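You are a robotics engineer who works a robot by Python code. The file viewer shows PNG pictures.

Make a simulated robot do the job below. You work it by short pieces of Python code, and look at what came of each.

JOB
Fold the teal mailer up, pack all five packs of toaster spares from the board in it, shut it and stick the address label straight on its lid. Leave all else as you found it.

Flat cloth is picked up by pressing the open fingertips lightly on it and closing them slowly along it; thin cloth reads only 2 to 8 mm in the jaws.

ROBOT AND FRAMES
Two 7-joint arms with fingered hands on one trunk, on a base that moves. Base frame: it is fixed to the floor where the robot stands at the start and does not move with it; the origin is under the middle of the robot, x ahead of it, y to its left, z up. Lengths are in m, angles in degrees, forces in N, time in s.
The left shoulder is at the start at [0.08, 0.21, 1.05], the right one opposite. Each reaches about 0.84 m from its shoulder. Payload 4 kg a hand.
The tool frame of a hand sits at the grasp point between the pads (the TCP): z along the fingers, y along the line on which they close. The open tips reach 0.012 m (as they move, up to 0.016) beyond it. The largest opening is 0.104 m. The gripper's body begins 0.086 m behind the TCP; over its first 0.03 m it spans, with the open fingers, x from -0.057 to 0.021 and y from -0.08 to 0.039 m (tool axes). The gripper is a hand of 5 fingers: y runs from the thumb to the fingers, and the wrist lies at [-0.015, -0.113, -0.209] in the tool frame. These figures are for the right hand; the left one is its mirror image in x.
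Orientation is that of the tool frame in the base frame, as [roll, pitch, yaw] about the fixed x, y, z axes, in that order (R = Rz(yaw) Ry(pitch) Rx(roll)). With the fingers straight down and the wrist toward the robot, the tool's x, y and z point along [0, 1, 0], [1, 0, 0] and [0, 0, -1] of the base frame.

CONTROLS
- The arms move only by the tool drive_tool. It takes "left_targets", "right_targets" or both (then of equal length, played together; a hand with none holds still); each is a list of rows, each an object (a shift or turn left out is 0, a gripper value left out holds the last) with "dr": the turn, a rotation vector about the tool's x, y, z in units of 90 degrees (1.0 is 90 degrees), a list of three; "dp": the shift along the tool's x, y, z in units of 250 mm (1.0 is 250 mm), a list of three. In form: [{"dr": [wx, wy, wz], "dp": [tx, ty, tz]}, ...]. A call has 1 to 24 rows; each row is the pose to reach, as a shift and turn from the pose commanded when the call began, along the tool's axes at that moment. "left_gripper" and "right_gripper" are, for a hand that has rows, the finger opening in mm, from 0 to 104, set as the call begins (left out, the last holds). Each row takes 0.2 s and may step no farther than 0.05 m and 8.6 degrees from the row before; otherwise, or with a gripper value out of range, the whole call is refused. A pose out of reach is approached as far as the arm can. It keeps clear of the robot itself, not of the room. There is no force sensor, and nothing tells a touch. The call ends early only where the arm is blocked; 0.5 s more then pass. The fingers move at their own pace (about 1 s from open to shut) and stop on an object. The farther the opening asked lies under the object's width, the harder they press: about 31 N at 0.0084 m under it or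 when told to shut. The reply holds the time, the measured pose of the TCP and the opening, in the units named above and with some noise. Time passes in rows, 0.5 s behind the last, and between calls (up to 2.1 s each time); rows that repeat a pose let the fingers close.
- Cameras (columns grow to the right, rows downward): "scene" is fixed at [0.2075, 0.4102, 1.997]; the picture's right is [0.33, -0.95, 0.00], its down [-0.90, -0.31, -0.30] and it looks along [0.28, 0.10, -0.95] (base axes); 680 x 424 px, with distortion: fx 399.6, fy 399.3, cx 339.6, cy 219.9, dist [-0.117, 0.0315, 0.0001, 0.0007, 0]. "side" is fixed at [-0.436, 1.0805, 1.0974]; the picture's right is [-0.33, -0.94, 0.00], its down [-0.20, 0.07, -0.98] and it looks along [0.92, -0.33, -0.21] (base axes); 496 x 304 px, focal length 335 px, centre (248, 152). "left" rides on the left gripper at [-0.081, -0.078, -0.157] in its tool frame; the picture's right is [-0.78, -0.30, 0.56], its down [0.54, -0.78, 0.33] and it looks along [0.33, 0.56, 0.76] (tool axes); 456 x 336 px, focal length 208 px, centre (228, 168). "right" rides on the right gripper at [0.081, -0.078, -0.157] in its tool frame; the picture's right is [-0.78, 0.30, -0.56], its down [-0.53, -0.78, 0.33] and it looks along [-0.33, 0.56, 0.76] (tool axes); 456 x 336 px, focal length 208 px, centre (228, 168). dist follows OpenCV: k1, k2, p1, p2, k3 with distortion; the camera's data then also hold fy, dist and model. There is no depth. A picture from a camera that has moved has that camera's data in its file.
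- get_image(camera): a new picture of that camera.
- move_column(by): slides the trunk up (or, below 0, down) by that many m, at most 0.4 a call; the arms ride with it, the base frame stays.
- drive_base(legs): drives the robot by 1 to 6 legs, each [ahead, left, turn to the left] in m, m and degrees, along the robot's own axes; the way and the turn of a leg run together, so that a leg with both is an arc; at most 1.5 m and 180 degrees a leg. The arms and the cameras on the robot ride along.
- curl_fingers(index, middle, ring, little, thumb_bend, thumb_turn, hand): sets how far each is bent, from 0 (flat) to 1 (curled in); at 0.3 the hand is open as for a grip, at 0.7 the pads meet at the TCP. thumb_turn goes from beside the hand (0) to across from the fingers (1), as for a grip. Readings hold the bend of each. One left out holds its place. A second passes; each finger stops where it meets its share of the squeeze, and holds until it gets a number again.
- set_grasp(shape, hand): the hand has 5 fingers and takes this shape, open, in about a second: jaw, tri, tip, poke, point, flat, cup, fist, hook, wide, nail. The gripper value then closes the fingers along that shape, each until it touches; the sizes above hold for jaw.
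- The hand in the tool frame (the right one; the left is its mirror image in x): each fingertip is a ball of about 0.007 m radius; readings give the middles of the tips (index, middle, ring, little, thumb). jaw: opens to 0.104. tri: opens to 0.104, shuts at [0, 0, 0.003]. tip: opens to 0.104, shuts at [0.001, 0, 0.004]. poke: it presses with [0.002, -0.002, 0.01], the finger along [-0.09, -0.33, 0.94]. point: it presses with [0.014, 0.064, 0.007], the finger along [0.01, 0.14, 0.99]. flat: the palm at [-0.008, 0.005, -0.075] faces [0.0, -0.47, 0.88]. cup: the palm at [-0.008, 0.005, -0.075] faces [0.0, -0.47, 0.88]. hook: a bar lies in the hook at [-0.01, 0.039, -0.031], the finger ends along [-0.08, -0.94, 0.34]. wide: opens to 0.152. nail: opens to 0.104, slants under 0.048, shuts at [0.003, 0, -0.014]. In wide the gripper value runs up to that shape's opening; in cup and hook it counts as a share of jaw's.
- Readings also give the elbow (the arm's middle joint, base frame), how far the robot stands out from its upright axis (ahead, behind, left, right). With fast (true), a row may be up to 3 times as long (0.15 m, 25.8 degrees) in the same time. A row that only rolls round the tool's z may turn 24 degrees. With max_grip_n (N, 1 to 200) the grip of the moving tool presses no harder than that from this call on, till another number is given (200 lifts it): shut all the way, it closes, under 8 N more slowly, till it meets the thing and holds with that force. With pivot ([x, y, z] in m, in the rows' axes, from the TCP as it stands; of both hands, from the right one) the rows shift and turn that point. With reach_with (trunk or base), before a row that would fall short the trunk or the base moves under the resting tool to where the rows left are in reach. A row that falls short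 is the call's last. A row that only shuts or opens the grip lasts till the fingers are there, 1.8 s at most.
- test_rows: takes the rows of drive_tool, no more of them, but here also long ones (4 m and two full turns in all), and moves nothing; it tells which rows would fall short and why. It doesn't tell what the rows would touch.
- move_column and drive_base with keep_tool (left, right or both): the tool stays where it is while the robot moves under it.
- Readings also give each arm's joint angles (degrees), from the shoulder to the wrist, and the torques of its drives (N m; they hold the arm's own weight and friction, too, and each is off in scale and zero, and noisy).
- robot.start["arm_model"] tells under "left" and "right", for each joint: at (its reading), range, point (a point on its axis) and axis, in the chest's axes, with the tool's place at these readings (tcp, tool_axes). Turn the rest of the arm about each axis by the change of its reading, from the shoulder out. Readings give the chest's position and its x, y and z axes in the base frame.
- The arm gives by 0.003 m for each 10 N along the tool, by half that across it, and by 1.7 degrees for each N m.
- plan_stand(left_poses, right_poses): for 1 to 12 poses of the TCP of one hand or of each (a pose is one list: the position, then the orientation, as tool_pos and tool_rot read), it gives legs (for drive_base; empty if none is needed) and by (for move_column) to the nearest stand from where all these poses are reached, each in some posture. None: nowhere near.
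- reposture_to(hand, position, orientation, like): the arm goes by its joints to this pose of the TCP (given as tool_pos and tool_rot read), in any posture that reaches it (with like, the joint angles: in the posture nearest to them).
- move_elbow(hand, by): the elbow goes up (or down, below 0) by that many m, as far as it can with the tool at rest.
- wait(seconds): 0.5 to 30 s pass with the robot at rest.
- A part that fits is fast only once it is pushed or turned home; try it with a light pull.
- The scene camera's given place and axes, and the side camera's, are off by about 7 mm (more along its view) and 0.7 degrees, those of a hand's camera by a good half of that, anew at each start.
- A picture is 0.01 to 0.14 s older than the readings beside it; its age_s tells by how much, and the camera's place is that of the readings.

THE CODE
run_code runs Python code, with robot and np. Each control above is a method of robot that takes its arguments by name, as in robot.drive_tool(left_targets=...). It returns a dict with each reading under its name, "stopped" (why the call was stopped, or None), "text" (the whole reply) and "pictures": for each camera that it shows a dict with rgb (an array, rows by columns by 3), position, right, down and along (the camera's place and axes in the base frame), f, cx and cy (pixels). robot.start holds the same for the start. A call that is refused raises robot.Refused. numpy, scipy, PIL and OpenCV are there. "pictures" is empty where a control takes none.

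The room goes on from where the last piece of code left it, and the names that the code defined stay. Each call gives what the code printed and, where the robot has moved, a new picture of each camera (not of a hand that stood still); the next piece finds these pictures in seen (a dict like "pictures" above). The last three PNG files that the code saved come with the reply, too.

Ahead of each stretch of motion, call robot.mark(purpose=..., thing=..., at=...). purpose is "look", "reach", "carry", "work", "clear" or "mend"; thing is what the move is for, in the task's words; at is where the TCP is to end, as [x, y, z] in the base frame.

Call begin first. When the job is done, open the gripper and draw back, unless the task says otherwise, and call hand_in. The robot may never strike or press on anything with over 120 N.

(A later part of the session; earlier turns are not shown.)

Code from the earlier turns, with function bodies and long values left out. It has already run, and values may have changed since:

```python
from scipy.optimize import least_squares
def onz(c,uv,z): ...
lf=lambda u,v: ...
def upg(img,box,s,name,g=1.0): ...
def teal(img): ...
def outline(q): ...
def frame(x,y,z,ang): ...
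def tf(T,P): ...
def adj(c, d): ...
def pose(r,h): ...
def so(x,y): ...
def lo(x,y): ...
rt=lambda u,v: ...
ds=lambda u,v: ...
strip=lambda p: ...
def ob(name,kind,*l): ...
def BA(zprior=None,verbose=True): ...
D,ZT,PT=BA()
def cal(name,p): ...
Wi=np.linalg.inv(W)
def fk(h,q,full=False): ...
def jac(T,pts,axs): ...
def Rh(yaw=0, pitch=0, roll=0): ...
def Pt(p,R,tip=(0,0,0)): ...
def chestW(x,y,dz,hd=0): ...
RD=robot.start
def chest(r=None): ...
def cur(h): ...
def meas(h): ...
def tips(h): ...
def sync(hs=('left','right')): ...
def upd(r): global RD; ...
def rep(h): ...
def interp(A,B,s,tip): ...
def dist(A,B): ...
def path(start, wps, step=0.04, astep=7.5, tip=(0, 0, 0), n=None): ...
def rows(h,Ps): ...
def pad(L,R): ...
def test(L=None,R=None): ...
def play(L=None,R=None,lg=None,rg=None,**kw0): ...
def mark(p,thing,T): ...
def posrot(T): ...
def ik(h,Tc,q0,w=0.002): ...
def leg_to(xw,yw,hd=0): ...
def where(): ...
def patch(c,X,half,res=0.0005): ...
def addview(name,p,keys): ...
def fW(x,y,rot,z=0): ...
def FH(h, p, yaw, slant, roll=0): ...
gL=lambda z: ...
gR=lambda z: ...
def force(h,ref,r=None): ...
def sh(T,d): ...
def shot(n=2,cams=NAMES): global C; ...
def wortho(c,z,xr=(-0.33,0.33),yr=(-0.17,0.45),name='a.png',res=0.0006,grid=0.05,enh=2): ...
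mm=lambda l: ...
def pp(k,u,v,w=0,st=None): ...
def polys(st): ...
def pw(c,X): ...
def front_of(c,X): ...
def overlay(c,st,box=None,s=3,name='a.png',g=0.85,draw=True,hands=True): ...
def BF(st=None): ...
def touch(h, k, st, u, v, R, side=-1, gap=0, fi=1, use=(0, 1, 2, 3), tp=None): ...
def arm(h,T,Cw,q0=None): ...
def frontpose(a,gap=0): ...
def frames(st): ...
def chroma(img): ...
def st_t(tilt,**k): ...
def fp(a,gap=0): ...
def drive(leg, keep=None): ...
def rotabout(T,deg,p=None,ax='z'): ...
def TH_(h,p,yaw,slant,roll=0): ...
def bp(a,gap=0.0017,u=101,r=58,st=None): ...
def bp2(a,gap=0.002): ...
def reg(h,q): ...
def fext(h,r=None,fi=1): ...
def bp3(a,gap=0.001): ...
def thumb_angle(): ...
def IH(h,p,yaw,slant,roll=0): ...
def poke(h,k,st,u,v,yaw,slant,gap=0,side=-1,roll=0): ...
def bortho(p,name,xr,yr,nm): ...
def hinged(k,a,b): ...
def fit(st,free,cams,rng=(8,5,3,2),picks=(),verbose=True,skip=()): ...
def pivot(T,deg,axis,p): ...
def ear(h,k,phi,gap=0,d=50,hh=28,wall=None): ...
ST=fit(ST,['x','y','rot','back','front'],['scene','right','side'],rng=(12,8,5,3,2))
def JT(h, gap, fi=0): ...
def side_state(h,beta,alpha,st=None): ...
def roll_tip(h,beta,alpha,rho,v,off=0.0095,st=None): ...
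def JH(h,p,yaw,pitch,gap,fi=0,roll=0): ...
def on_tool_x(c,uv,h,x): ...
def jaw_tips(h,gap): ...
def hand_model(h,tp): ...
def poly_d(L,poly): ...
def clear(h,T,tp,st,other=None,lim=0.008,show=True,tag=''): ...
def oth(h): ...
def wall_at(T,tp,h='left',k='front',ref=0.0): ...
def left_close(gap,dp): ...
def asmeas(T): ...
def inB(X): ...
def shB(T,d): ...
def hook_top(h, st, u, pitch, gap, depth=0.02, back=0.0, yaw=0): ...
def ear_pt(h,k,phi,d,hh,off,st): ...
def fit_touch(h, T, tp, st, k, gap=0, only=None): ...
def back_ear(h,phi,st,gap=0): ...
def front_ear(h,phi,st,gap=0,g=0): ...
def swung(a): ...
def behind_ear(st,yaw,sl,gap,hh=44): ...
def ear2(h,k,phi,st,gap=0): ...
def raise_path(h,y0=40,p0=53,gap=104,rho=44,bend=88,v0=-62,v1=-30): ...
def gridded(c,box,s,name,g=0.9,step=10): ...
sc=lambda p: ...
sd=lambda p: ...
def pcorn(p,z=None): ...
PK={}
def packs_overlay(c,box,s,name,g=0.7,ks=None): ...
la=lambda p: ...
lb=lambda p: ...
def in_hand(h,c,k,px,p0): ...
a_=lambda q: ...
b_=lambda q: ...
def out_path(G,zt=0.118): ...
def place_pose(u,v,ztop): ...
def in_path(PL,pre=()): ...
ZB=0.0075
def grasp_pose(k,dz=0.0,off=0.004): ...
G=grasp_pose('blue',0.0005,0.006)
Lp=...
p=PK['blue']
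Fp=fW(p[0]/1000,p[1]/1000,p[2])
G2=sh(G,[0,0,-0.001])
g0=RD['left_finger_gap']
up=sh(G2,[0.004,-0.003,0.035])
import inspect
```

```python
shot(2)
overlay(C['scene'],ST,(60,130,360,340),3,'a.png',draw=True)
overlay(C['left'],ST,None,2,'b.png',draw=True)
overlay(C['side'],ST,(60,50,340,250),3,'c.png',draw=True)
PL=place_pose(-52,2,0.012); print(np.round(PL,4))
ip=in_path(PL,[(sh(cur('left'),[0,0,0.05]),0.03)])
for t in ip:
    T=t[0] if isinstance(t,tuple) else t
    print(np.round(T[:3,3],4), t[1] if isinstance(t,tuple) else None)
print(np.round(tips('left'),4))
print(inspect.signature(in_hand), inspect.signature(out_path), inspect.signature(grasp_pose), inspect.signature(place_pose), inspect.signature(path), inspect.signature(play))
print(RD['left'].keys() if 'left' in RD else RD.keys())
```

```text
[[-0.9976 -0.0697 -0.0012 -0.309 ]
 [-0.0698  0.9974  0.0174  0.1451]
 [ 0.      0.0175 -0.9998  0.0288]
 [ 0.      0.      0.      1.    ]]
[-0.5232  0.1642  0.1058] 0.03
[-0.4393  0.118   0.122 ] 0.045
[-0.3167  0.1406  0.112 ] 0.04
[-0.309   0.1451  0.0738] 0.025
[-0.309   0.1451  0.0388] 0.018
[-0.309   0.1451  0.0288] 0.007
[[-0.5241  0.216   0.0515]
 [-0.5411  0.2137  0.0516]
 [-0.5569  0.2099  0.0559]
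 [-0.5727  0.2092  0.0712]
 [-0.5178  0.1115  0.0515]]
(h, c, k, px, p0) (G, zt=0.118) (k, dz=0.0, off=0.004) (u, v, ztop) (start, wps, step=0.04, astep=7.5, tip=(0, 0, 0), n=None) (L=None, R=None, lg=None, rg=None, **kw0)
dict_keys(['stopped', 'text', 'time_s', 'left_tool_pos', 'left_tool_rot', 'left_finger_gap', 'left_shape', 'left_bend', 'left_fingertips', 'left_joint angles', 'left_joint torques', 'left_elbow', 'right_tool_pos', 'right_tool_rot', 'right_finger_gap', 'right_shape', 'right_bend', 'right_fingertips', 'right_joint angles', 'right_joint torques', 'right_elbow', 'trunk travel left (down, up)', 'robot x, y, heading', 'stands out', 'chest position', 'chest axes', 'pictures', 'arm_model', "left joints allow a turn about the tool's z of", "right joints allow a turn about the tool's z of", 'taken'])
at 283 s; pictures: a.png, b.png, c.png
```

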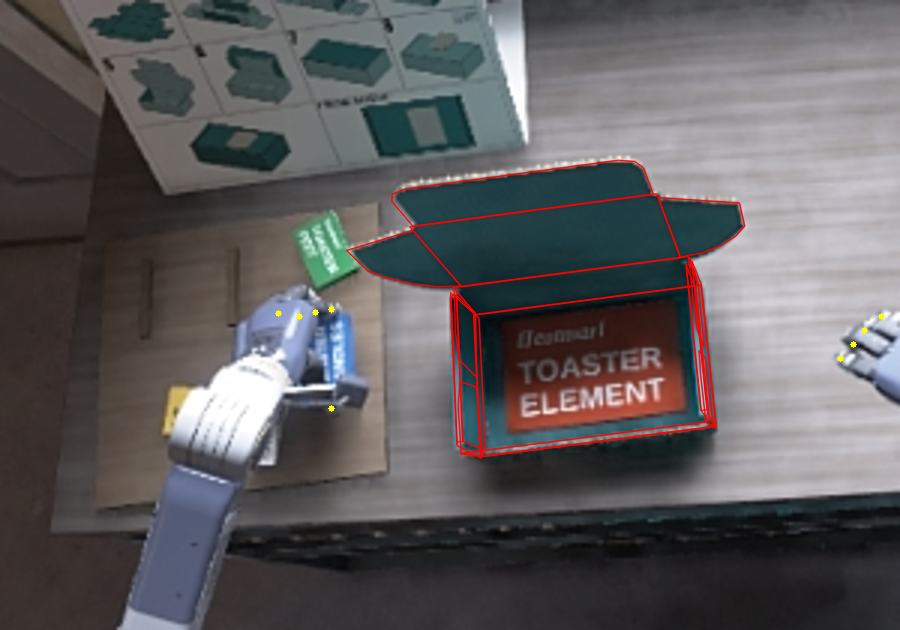

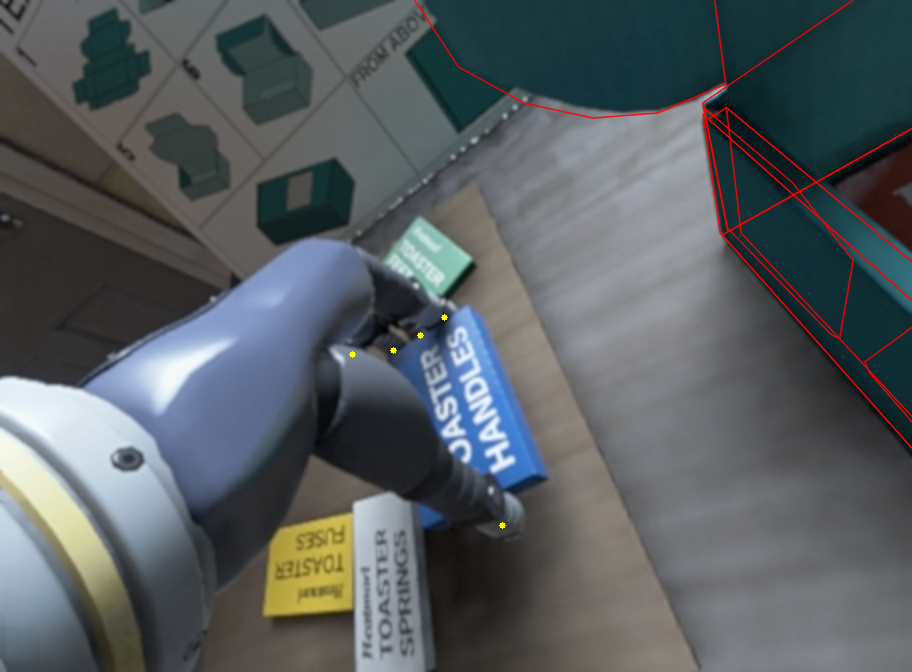

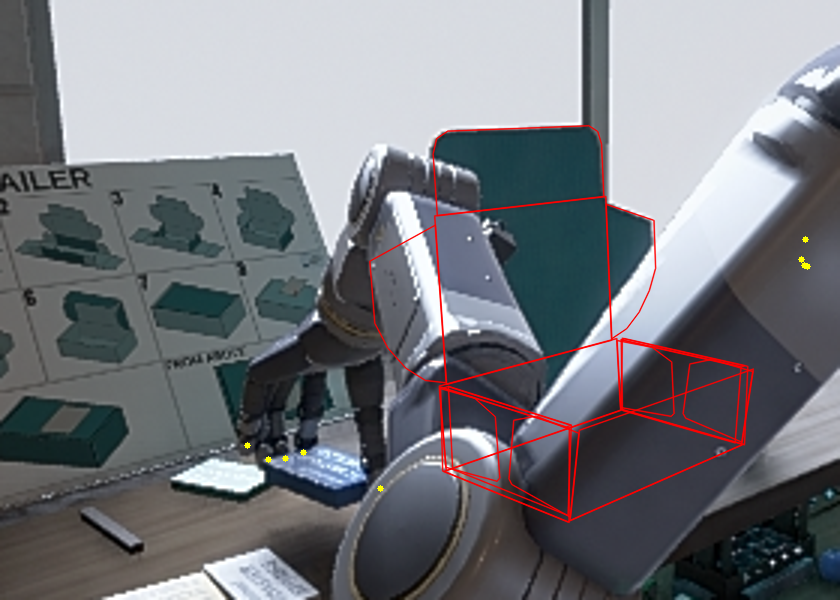

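```python
P=path(cur('left'),ip)
tp=tf(np.linalg.inv(meas('left')),tips('left'))
print(np.round(tp*1000,1))
for i,T in enumerate(P):
    clear('left',T,tp,ST,oth('left'),0.02,True,f'{i} {np.round(T[:3,3]*1000)}')
test(L=P)
```

```text
[[ -5.6  49.7   4.7]
 [ 11.5  49.6   4.6]
 [ 27.7  47.9   0.2]
 [ 43.4  49.4 -15.1]
 [  1.3 -54.7   3.2]]
0 [-523.  164.   86.] 
1 [-511.  157.  108.] 
2 [-472.  136.  116.] 
3 [-434.  119.  122.] 
4 [-395.  126.  118.] 
5 [-356.  133.  115.] 
6 [-317.  140.  112.] lid:20(m1)
7 [-312.  143.   88.] lid:16(m1)
8 [-309.  145.   67.] front:17(t2) back:15(m2) lid:13(m1) sL:17(l3) iL:17(l3)
9 [-309.  145.   49.] front:15(t2) back:12(m1) lid:11(m1) ebL:19(l2) sL:16(l2) iL:16(l2)
10 [-309.  145.   36.] front:14(t2) back:10(m1) lid:13(m1) ebL:18(l2) sL:15(l1) iL:15(l1)
11 [-309.  145.   29.] base:13(t3) front:13(t2) back:10(m1) lid:16(m1) ebL:17(l1) oL:20(l1) sL:14(l1) iL:14(l1) table:15(t3)
every row is in reach
left fingertips at the last pose, as now bent (base frame): [[0.413, 0.825, 0.784], [0.404, 0.84, 0.785], [0.396, 0.854, 0.789], [0.39, 0.868, 0.804], [0.317, 0.784, 0.784]]
at 283 s; pictures: scene, side
```

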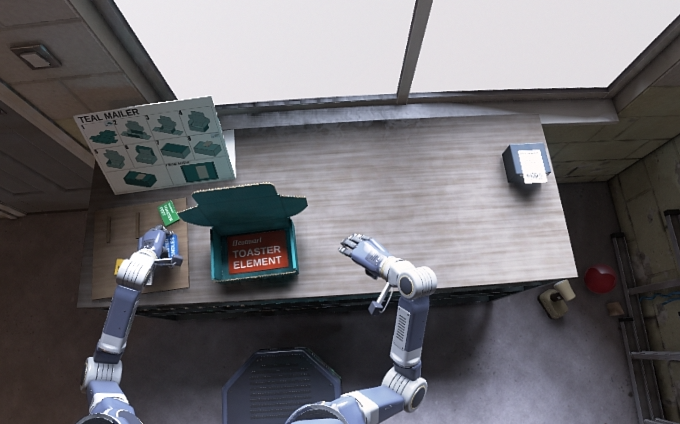

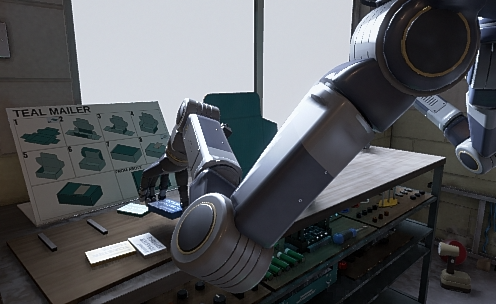

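```python
mark('carry','blue pack of toaster spares (handles)',PL)
play(L=P)
rep('left'); print(RD['left_finger_gap'], fext('left'))
shot(2)
overlay(C['scene'],ST,(160,170,360,320),4,'a.png',draw=False)
overlay(C['left'],ST,None,2,'b.png',draw=False)
```

```text
left t 286.2 tcp [-308.5  146.8   27. ] err [ 0.6  1.6 -1.8] [-0.1 -0.3 -0.1] gap 0.0934 bend [0.35, 0.38, 0.39, 0.39, 0.33, 0.98]
   q [16.2, 46.5, -69.9, 86.6, 11.4, -82.3, 59.8] tau [0.76, 10.93, 3.16, 4.06, -0.82, 0.45, 0.14] elbow [-0.56 -0.12  0.16]
   tips [[-306.3, 196.8, 23.1], [-323.2, 193.6, 23.6], [-338.4, 193.7, 27.0], [-355.2, 192.9, 42.7], [-304.8, 94.3, 23.5]]
0.0934 [ 0.8  0.3 -1.9]
at 286 s; pictures: scene, left, side, a.png, b.png
```

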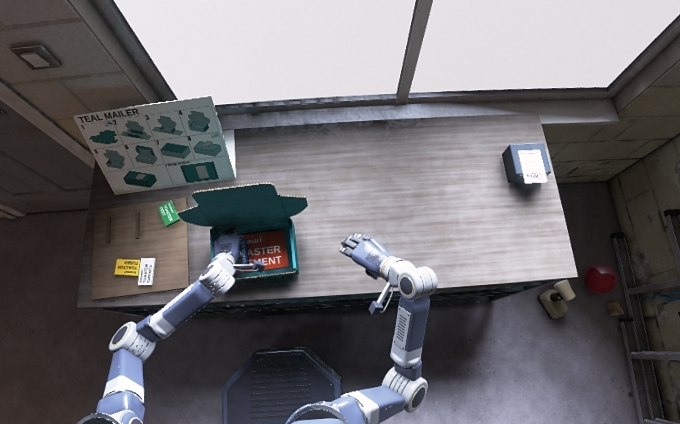

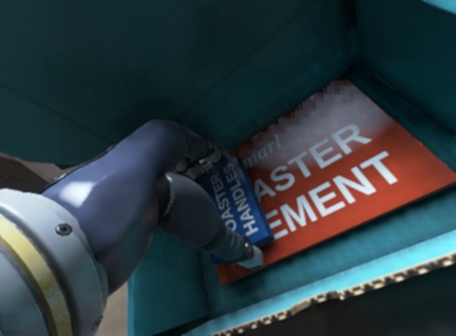

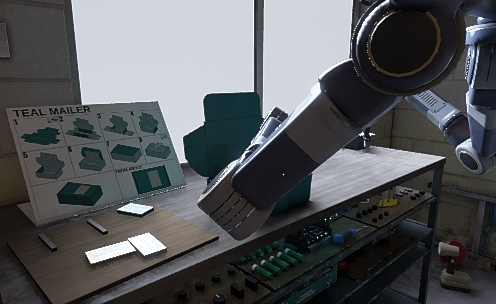

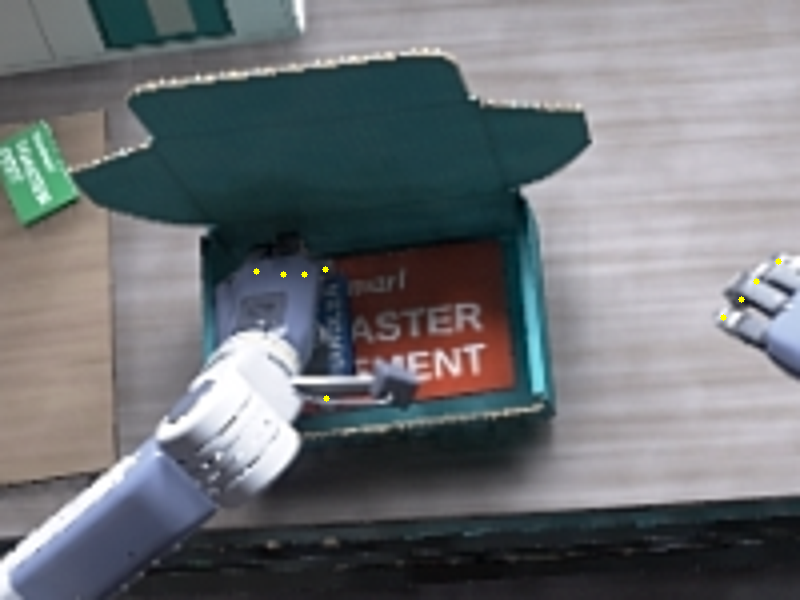

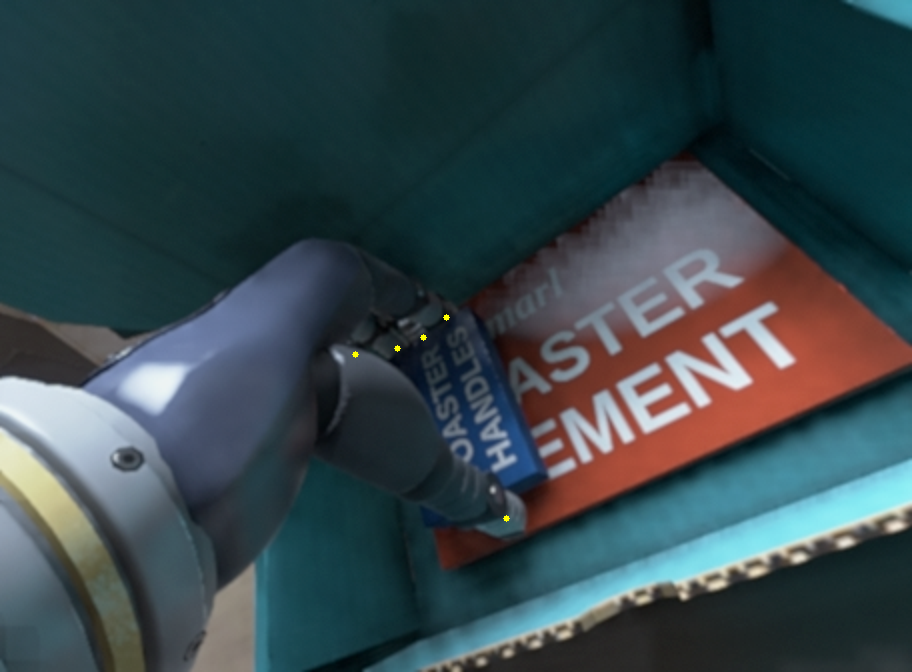

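```python
shot(6,['scene','side'])
gridded(C['scene'],(105,245,170,295),14,'a.png',g=1.0,step=5)
gridded(C['side'],(75,222,180,275),9,'b.png',g=1.2,step=5)
packs_overlay(C['scene'],(105,190,200,295),8,'c.png',ks=['white','green'])
```

```text
at 286 s; pictures: a.png, b.png, c.png
```

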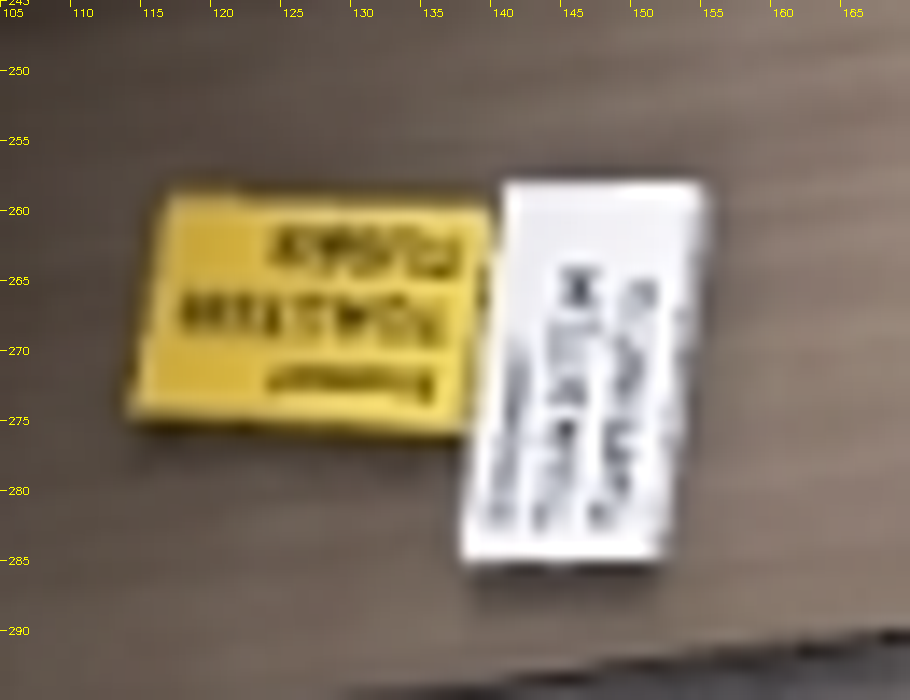

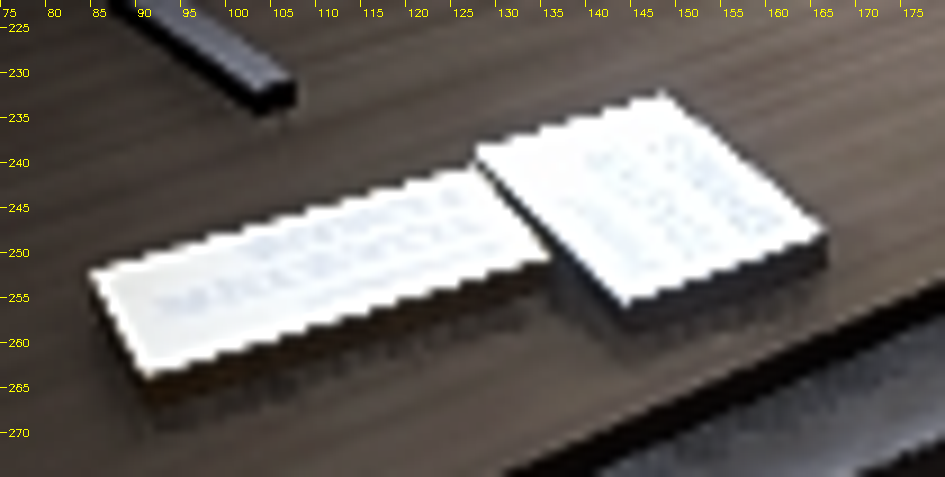

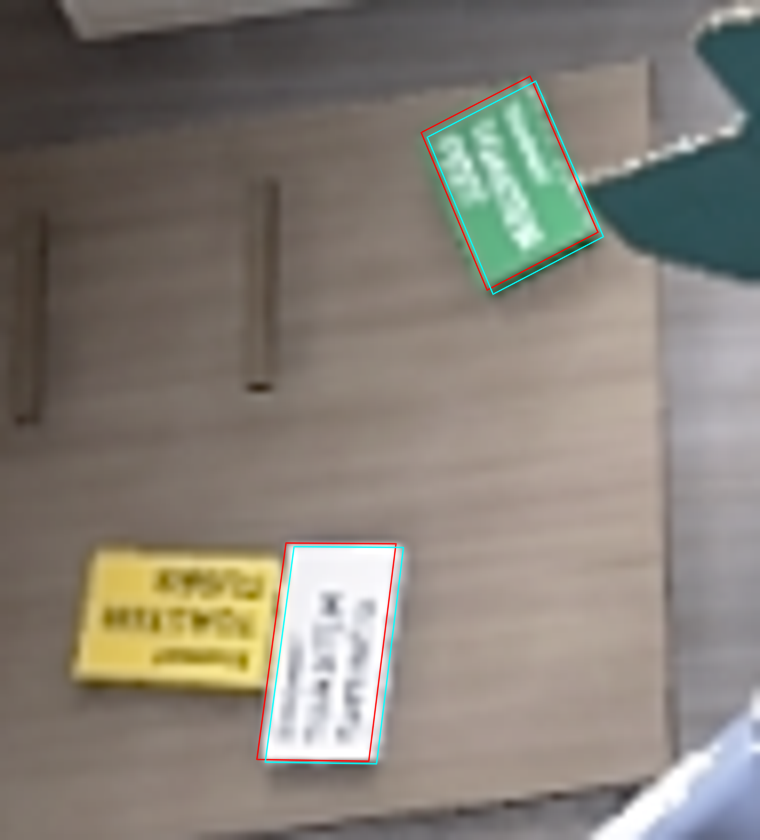

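```python
print(np.round(pcorn(PK['white'],PK['white'][5])*1000,1))
sc={'bl':(116.8,258.7),'br':(139.9,259.8),'fr':(138.1,276.0),'fl':(114.0,274.9)}
sd={'bl':(84.8,252.2),'fl':(91.2,264),'fr':(136.5,250.7),'br':(127.8,240.3)}
for k in sc:
    print(k,np.round(onz(C['scene'],sc[k],0.0135)*1000,1),np.round(onz(C['side'],sd[k],0.0135)*1000,1))
for k,p in {'bl':(127.7,238.3),'br':(148.5,232.2),'fr':(167,247.2),'fl':(144.3,256.3)}.items(): print('white',k,np.round(onz(C['side'],p,0.0147)*1000,1))
for k,p in {'bl':(140.8,257.9),'br':(155.2,258),'fr':(152,285.2),'fl':(137.7,285)}.items(): print('white',k,np.round(onz(C['scene'],p,0.0147)*1000,1))
```

```text
[[-640.5   65.8   14.7]
 [-594.4   62.9   14.7]
 [-589.   149.1   14.7]
 [-635.1  152.    14.7]]
bl [[ 213.8 1669.9   13.5]] [[1746.8 1425.2   13.5]]
br [[ 252.2 1546.2   13.5]] [[1828.2 1166.3   13.5]]
fr [[ 173.  1516.    13.5]] [[1659.4 1113.2   13.5]]
fl [[ 132.5 1643.3   13.5]] [[1581.  1372.4   13.5]]
white bl [[1857.1 1167.    14.7]]
white br [[1908.5 1025.5   14.7]]
white fr [[1640.   922.9   14.7]]
white fl [[1568.1 1068.8   14.7]]
white bl [[ 262.8 1545.5   14.7]]
white br [[ 289.  1471.1   14.7]]
white fr [[ 156.5 1423.4   14.7]]
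white fl [[ 130.8 1496.    14.7]]
at 286 s; pictures: none, as the robot has not moved
```

```python
def onw(c,px,z): return tf(Wi,onz(c,px,ZT+z))[0]
for k in sc:
    print(k,np.round(onw(C['scene'],sc[k],0.0135)*1000,1),np.round(onw(C['side'],sd[k],0.0135)*1000,1))
for k,p in {'bl':(127.7,238.3),'br':(148.5,232.2),'fr':(167,247.2),'fl':(144.3,256.3)}.items(): print('white',k,np.round(onw(C['side'],p,0.0147)*1000,1))
for k,p in {'bl':(140.8,257.9),'br':(155.2,258),'fr':(152,285.2),'fl':(137.7,285)}.items(): print('white',k,np.round(onw(C['scene'],p,0.0147)*1000,1))
def fitpack(obs,p0):
    # obs: list of (cam, corner index in pcorn order, px)
    def f(x):
        p=np.r_[x,x[-1]-6]; X=pcorn(p,p[5])
        return np.concatenate([pw(c,X[i])[0]-np.array(px) for c,i,px in obs])
    o=least_squares(f,np.array(p0[:6],float)); print(np.round(o.x,1),np.round(np.abs(o.fun).max(),2)); return np.r_[o.x,o.x[-1]-6]
p0=[-679,128,-93,50,80,13.5,7.5]
print(np.round(pcorn(np.array(p0,float),13.5)*1000))
```

```text
bl [-717.   153.9   13.5] [-717.8  156.7   13.5]
br [-637.9  146.    13.5] [-637.   148.9   13.5]
fr [-639.8   94.    13.5] [-642.1   96.2   13.5]
fl [-721.4  101.6   13.5] [-722.6  104.9   13.5]
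white bl [-634.5  155.3   14.7]
white br [-589.6  152.9   14.7]
white fr [-592.7   67.2   14.7]
white fl [-641.2   64.5   14.7]
white bl [-634.7  151.7   14.7]
white br [-586.4  148.7   14.7]
white fr [-591.2   62.4   14.7]
white fl [-638.3   65.3   14.7]
[[-718.  155.   14.]
 [-720.  105.   14.]
 [-640.  101.   14.]
 [-638.  151.   14.]]
at 286 s; pictures: none, as the robot has not moved
```

```python
PK['yellow']=np.array([-679.5,125.2,-95.3,51,80.5,13.5,7.5])
G=Pt((-0.6795,0.1235,0.06),Rh(-5.3,0))
op=out_path(G)
for t in op:
    T=t[0] if isinstance(t,tuple) else t
    print(np.round(T[:3,3],4), t[1] if isinstance(t,tuple) else None)
print(np.round(grasp_pose('blue'),3))
print(np.round(jaw_tips('left',104)*1000,1) if True else '')
```

```text
[-0.309   0.1451  0.0588] 0.018
[-0.3145  0.1387  0.106 ] 0.035
[-0.4292  0.1167  0.122 ] 0.045
[[-0.993 -0.121 -0.002 -0.529]
 [-0.121  0.992  0.017  0.167]
 [ 0.     0.017 -1.     0.021]
 [ 0.     0.     0.     1.   ]]
[[ -6.  59.   4.]
 [ 11.  59.   4.]
 [ 28.  59.   0.]
 [ 43.  59. -14.]
 [  0. -59.   3.]]
at 286 s; pictures: none, as the robot has not moved
```

```python
c0=cur('left')
P=[c0,c0]+path(c0,op+[(sh(G,[0.07,0,0.045]),0.048),(G,0.035)])
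tp=tf(np.linalg.inv(meas('left')),tips('left')); tp2=tp.copy(); tp2[:4,1]+=0.005; tp2[4,1]-=0.005
ok=True
for i,T in enumerate(P):
    r=clear('left',T,tp2,ST,None,0.008,True,f'{i} {np.round(T[:3,3]*1000)}')
print(len(P))
mark('reach','yellow pack of toaster spares (fuses)',G)
play(L=P,lg=104)
upd(robot.set_grasp(shape='nail',hand='left')); rep('left')
print(np.round(tf(np.linalg.inv(meas('left')),tips('left'))*1000,1))
shot(2)
packs_overlay(C['left'],(0,0,456,336),2,'a.png',ks=['yellow','white','green'])
overlay(C['scene'],ST,(90,170,360,320),3,'b.png',draw=False)
overlay(C['side'],ST,(40,130,220,290),5,'c.png',draw=False)
```

```text
0 [-309.  145.   29.] 
1 [-309.  145.   29.] 
2 [-309.  145.   47.] 
3 [-310.  144.   69.] 
4 [-314.  139.  103.] 
5 [-354.  131.  111.] 
6 [-397.  123.  118.] 
7 [-441.  117.  121.] 
8 [-488.  119.  116.] 
9 [-535.  121.  112.] 
10 [-582.  122.  108.] 
11 [-622.  124.   97.] 
12 [-651.  124.   79.] 
13 [-680.  124.   60.] 
14
left t 291.4 tcp [-680.9  124.9   60.4] err [-1.4  1.4  0.4] [-0.2 -0.2  0.1] gap 0.0952 bend [0.32, 0.92, 0.92, 0.92, 0.33, 0.97]
   q [70.7, 46.0, -59.4, 87.2, 47.5, -72.8, -10.2] tau [0.14, 10.74, 3.37, 3.93, 0.21, 0.74, 0.15] elbow [-0.69 -0.27  0.16]
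   tips [[-676.0, 179.0, 56.3], [-690.4, 123.1, 104.7], [-706.9, 120.6, 110.6], [-718.7, 119.7, 116.0], [-686.0, 66.0, 59.3]]
[[  0.   54.3   3.9]
 [  9.1  -2.8 -44.3]
 [ 25.3  -6.8 -50.3]
 [ 37.   -8.8 -55.7]
 [ -0.2 -59.1   1.3]]
at 295 s; pictures: scene, left, side, a.png, b.png, c.png
```

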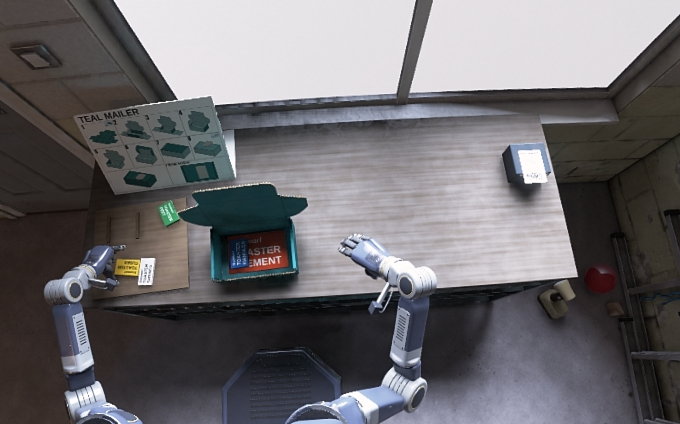

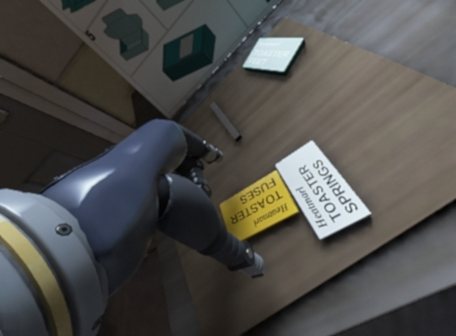

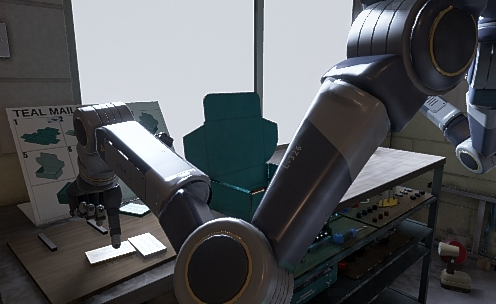

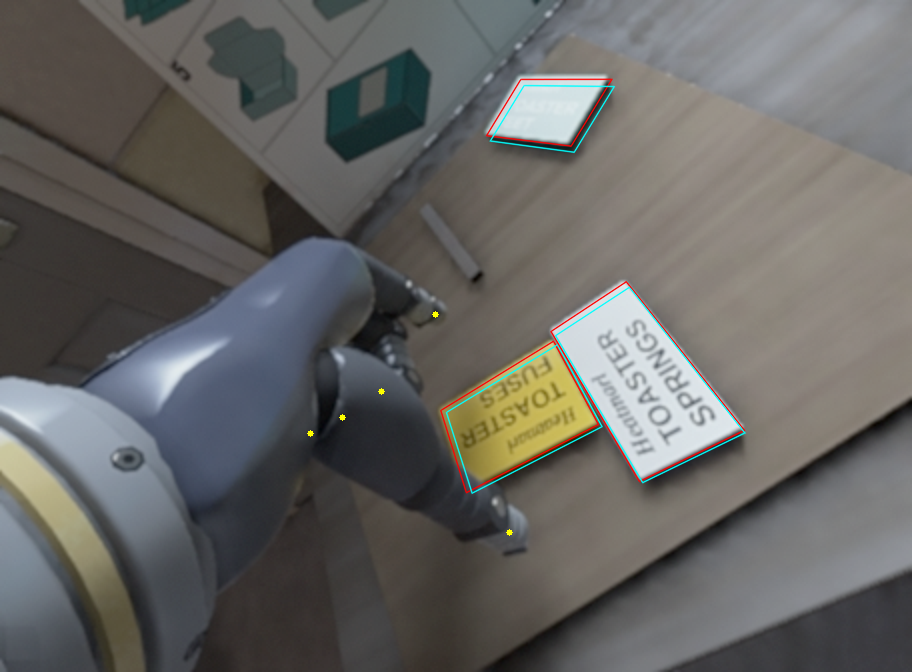

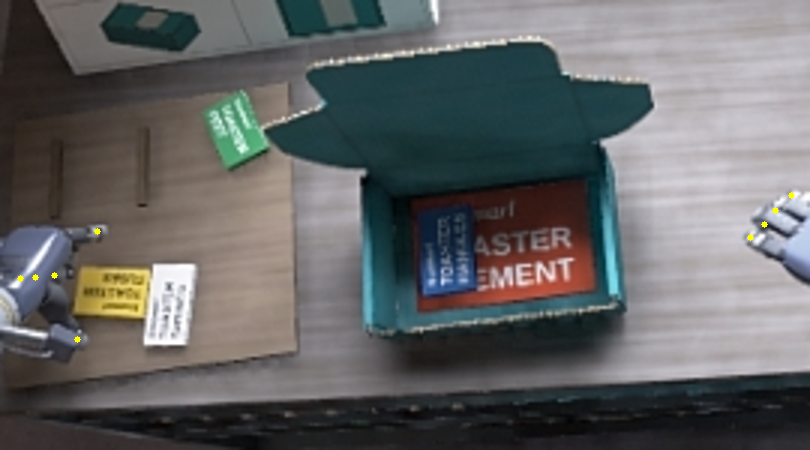

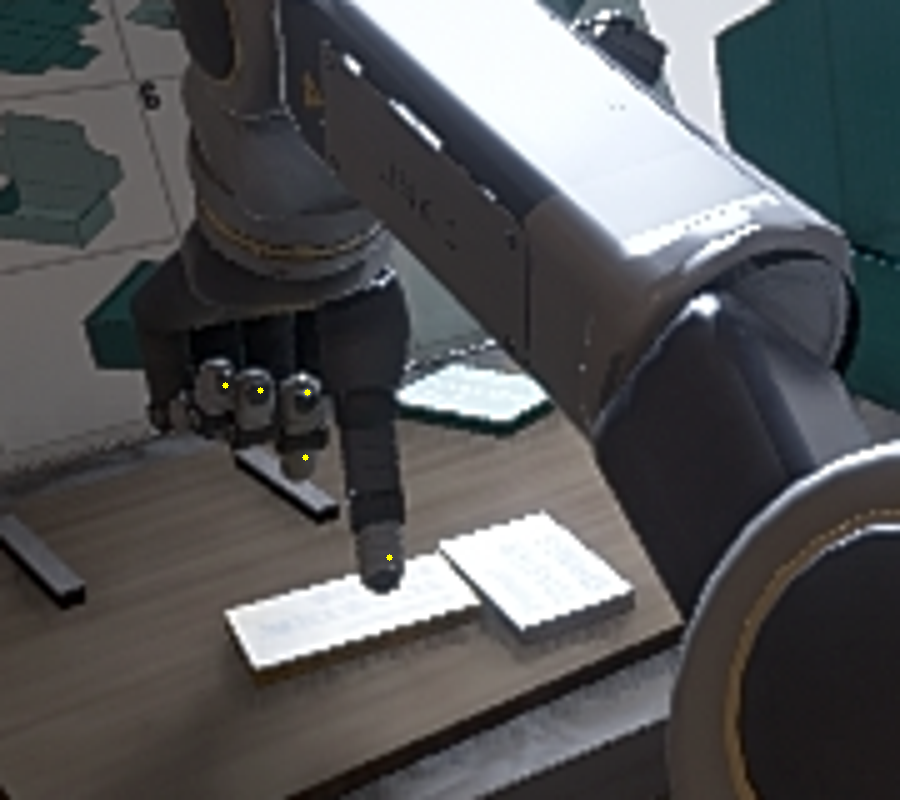

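```python
G1=sh(G,[0.001,0,-0.026])
mark('reach','yellow pack of toaster spares (fuses)',G1)
play(L=path(cur('left'),[(G1,0.009)]),lg=60,max_grip_n=5); rep('left')
print(np.round(tf(np.linalg.inv(meas('left')),tips('left'))*1000,1))
shot(3)
packs_overlay(C['left'],(160,100,360,300),4.5,'a.png',ks=['yellow','white'])
overlay(C['side'],ST,(70,190,170,280),9,'c.png',draw=False)
```

```text
left t 297.6 tcp [-678.2  123.2   33.9] err [ 0.3 -0.3 -0.1] [-0.2 -0.2  0.1] gap 0.0598 bend [0.5, 0.93, 0.95, 0.96, 0.38, 1.0]
   q [71.7, 43.6, -61.8, 85.6, 46.3, -69.3, -11.4] tau [0.39, 10.43, 3.4, 4.3, 0.17, 0.67, 0.16] elbow [-0.69 -0.27  0.15]
   tips [[-675.0, 159.7, 38.7], [-688.0, 120.5, 81.3], [-703.2, 117.4, 89.1], [-715.1, 117.5, 95.7], [-681.5, 85.0, 39.7]]
[[  0.1  36.6  -4.9]
 [  9.4  -3.8 -47.4]
 [ 24.2  -8.2 -55.3]
 [ 36.   -9.2 -61.9]
 [ -0.2 -38.4  -5.7]]
at 298 s; pictures: scene, left, side, a.png, c.png
```

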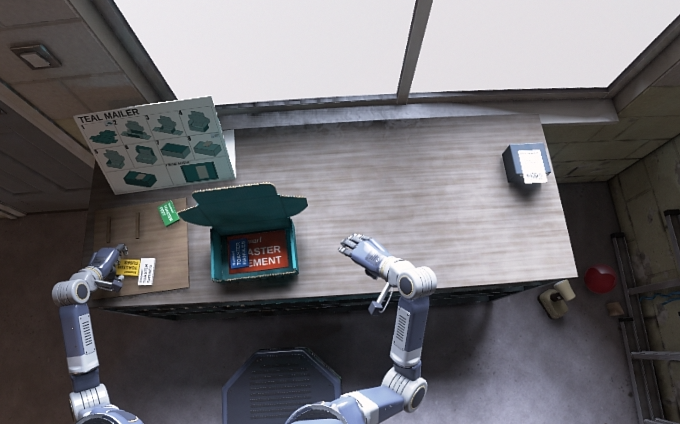

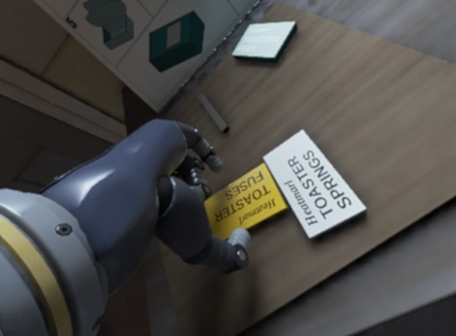

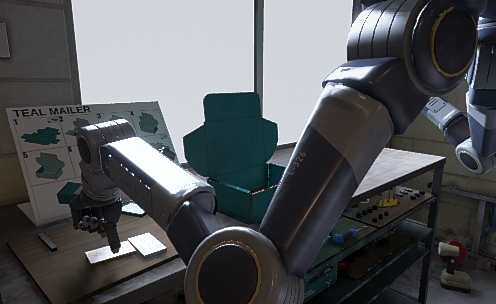

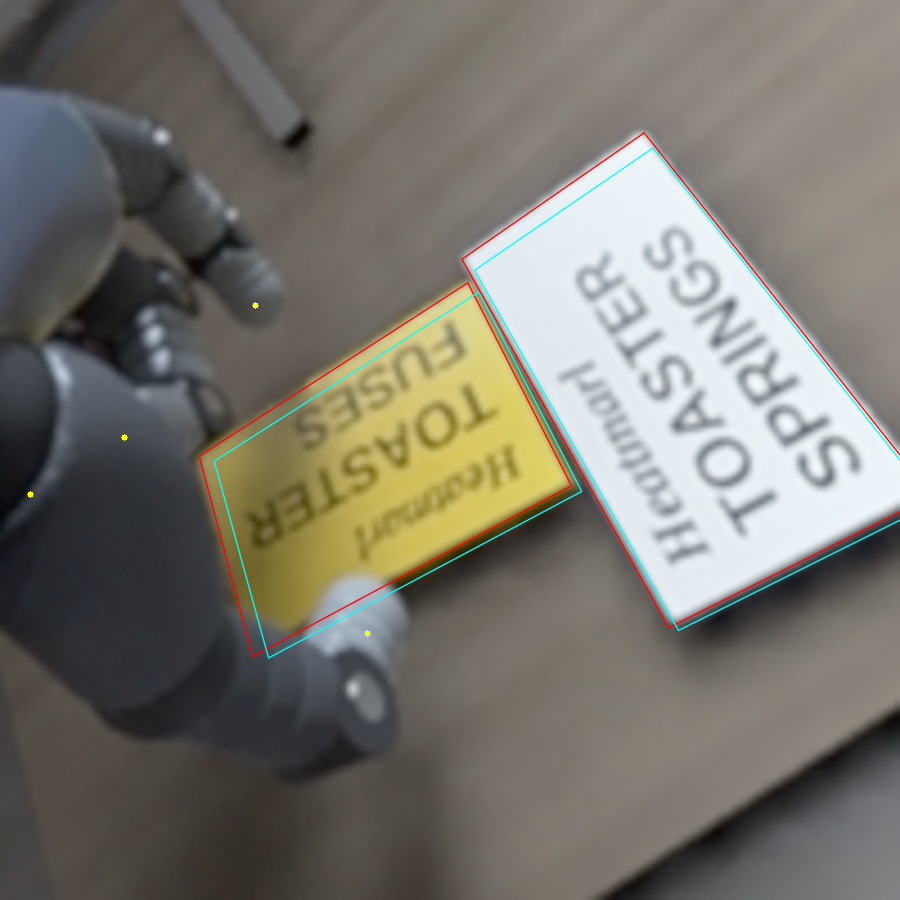

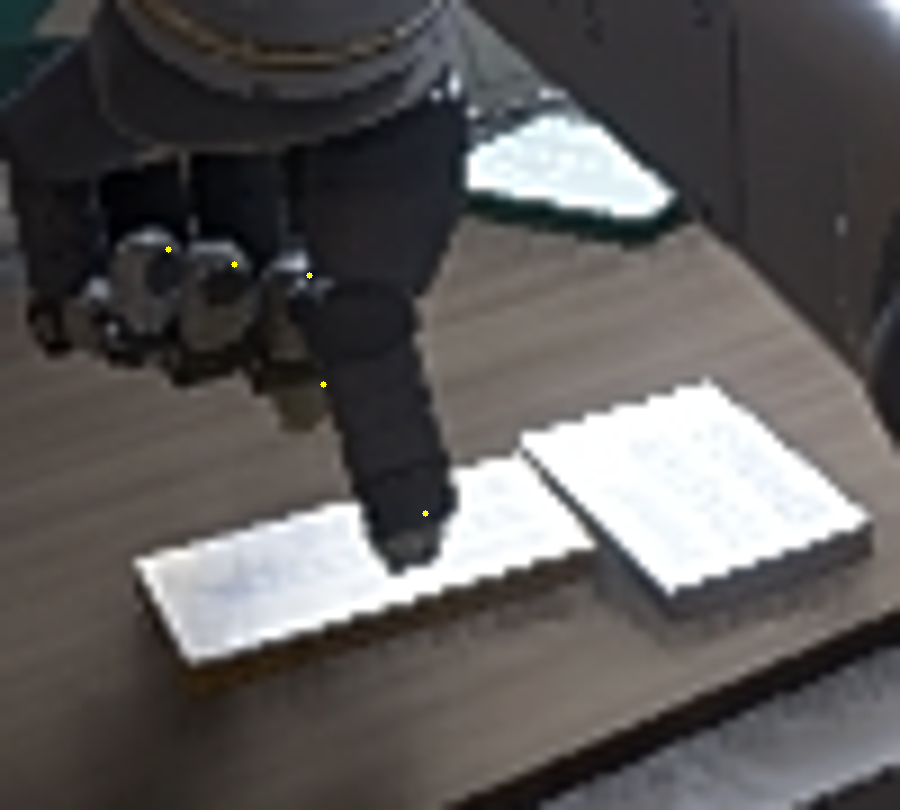

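```python
f0=fext('left'); print(f0)
G2=sh(G1,[-0.0005,0.003,-0.0245])
mark('reach','yellow pack of toaster spares (fuses)',G2)
play(L=path(cur('left'),[(sh(G2,[0,0,0.009]),0.009),(G2,0.0045)])); rep('left'); print(fext('left'))
print(np.round(tf(np.linalg.inv(meas('left')),tips('left'))*1000,1))
shot(3)
packs_overlay(C['left'],(160,100,360,300),4.5,'a.png',ks=['yellow','white'])
overlay(C['side'],ST,(70,200,170,280),9,'c.png',draw=False)
```

```text
[ 0.4  2.2 -2.2]
left t 298.8 tcp [-679.4  127.8   13. ] err [-0.4  1.3  3.5] [0.1 0.1 0.3] gap 0.0593 bend [0.5, 0.93, 0.95, 0.96, 0.38, 1.0]
   q [71.1, 41.8, -62.3, 83.0, 45.2, -66.2, -13.1] tau [-0.55, 8.35, 1.47, 2.33, 0.17, 0.08, 0.19] elbow [-0.68 -0.27  0.14]
   tips [[-676.3, 164.2, 18.0], [-688.7, 125.5, 59.6], [-704.1, 121.6, 68.3], [-716.0, 121.6, 75.0], [-683.1, 89.9, 20.3]]
[-0.2  0.2  5. ]
[[  0.1  36.6  -4.9]
 [  9.2  -3.  -46.6]
 [ 24.2  -8.2 -55.3]
 [ 36.   -9.2 -61.9]
 [  0.4 -38.   -7.4]]
at 299 s; pictures: scene, left, side, a.png, c.png
```

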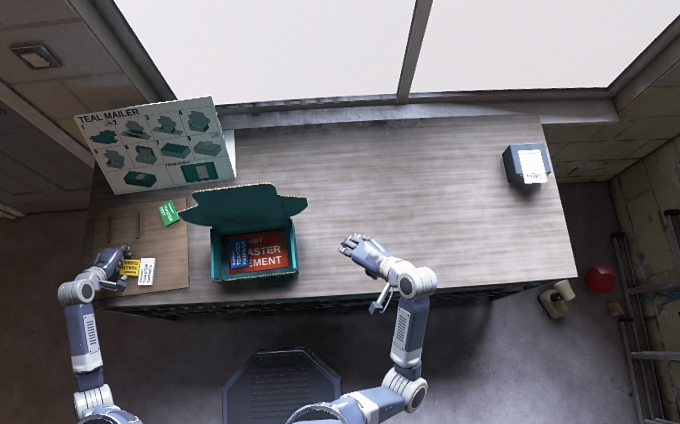

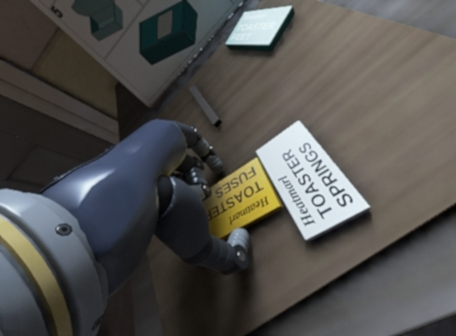

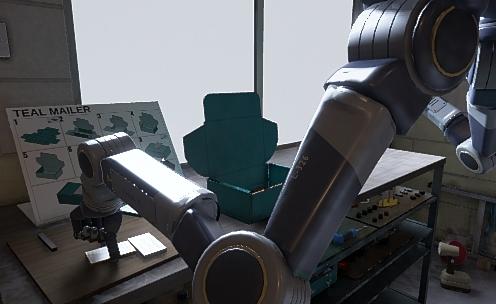

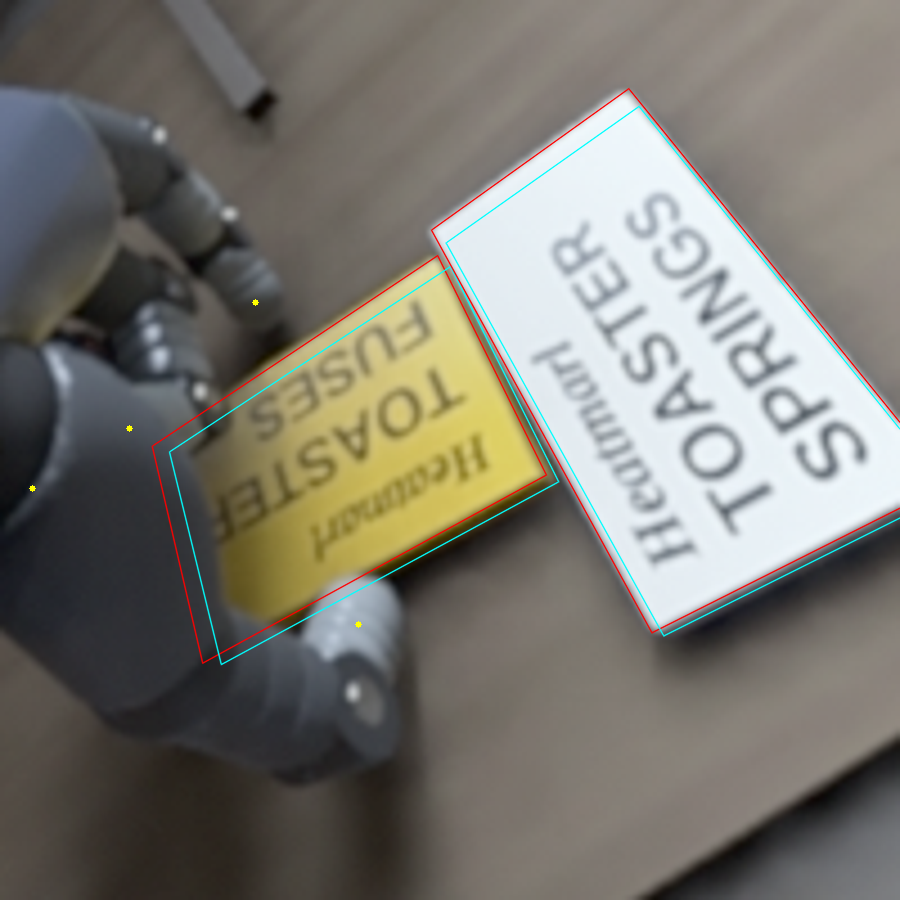

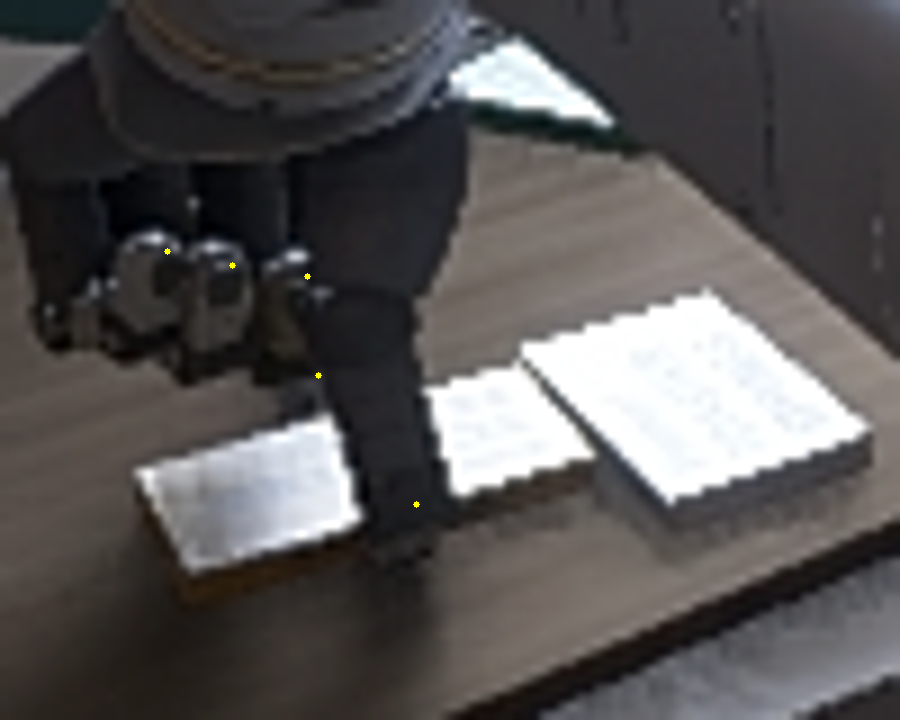

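```python
c0=cur('left')
mark('carry','yellow pack of toaster spares (fuses)',sh(c0,[0,0,0.032]))
play(L=[c0],lg=0,max_grip_n=5); rep('left'); print(fext('left'))
print(np.round(tf(np.linalg.inv(meas('left')),tips('left'))*1000,1))
play(L=[sh(c0,[0,0,z]) for z in (0.008,0.016,0.024,0.032)]); rep('left'); print(fext('left'))
print(np.round(tf(np.linalg.inv(meas('left')),tips('left'))*1000,1))
shot(3)
packs_overlay(C['left'],(160,100,360,300),4.5,'a.png',ks=['white'])
overlay(C['side'],ST,(70,190,170,280),9,'c.png',draw=False)
```

```text
left t 299.5 tcp [-678.3  128.9    9.7] err [0.7 2.4 0.2] [-0.1  0.   0.1] gap 0.044 bend [0.62, 0.93, 0.95, 0.96, 0.4, 1.0]
   q [71.2, 41.6, -62.4, 82.8, 45.2, -66.0, -13.3] tau [0.77, 9.68, 3.2, 4.69, 0.23, 0.74, 0.13] elbow [-0.68 -0.27  0.14]
   tips [[-674.8, 158.4, 23.9], [-687.7, 126.8, 56.3], [-703.1, 123.0, 65.0], [-714.9, 123.1, 71.6], [-680.2, 99.1, 24.9]]
[ 0.3  2.5 -1.9]
[[ -0.8  29.7 -14.2]
 [  9.2  -3.  -46.6]
 [ 24.2  -8.2 -55.3]
 [ 36.   -9.2 -61.9]
 [ -0.8 -29.9 -15.1]]
left t 300.8 tcp [-677.8  127.    41.5] err [1.2 0.5 0. ] [-0.1 -0.1  0.1] gap 0.0434 bend [0.62, 0.99, 1.0, 1.0, 0.4, 1.0]
   q [70.7, 44.2, -60.6, 85.8, 46.4, -70.4, -11.1] tau [0.44, 11.1, 3.52, 3.9, 0.25, 0.71, 0.13] elbow [-0.69 -0.27  0.15]
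   tips [[-674.3, 156.5, 55.7], [-686.9, 125.3, 98.5], [-703.5, 123.7, 104.5], [-715.8, 123.6, 110.9], [-680.1, 97.3, 55.0]]
[ 0.9  1.7 -2.3]
[[ -0.8  29.7 -14.2]
 [  8.8  -2.6 -57. ]
 [ 25.2  -5.7 -63. ]
 [ 37.4  -6.9 -69.4]
 [ -0.4 -29.8 -13.4]]
at 301 s; pictures: scene, left, side, a.png, c.png
```

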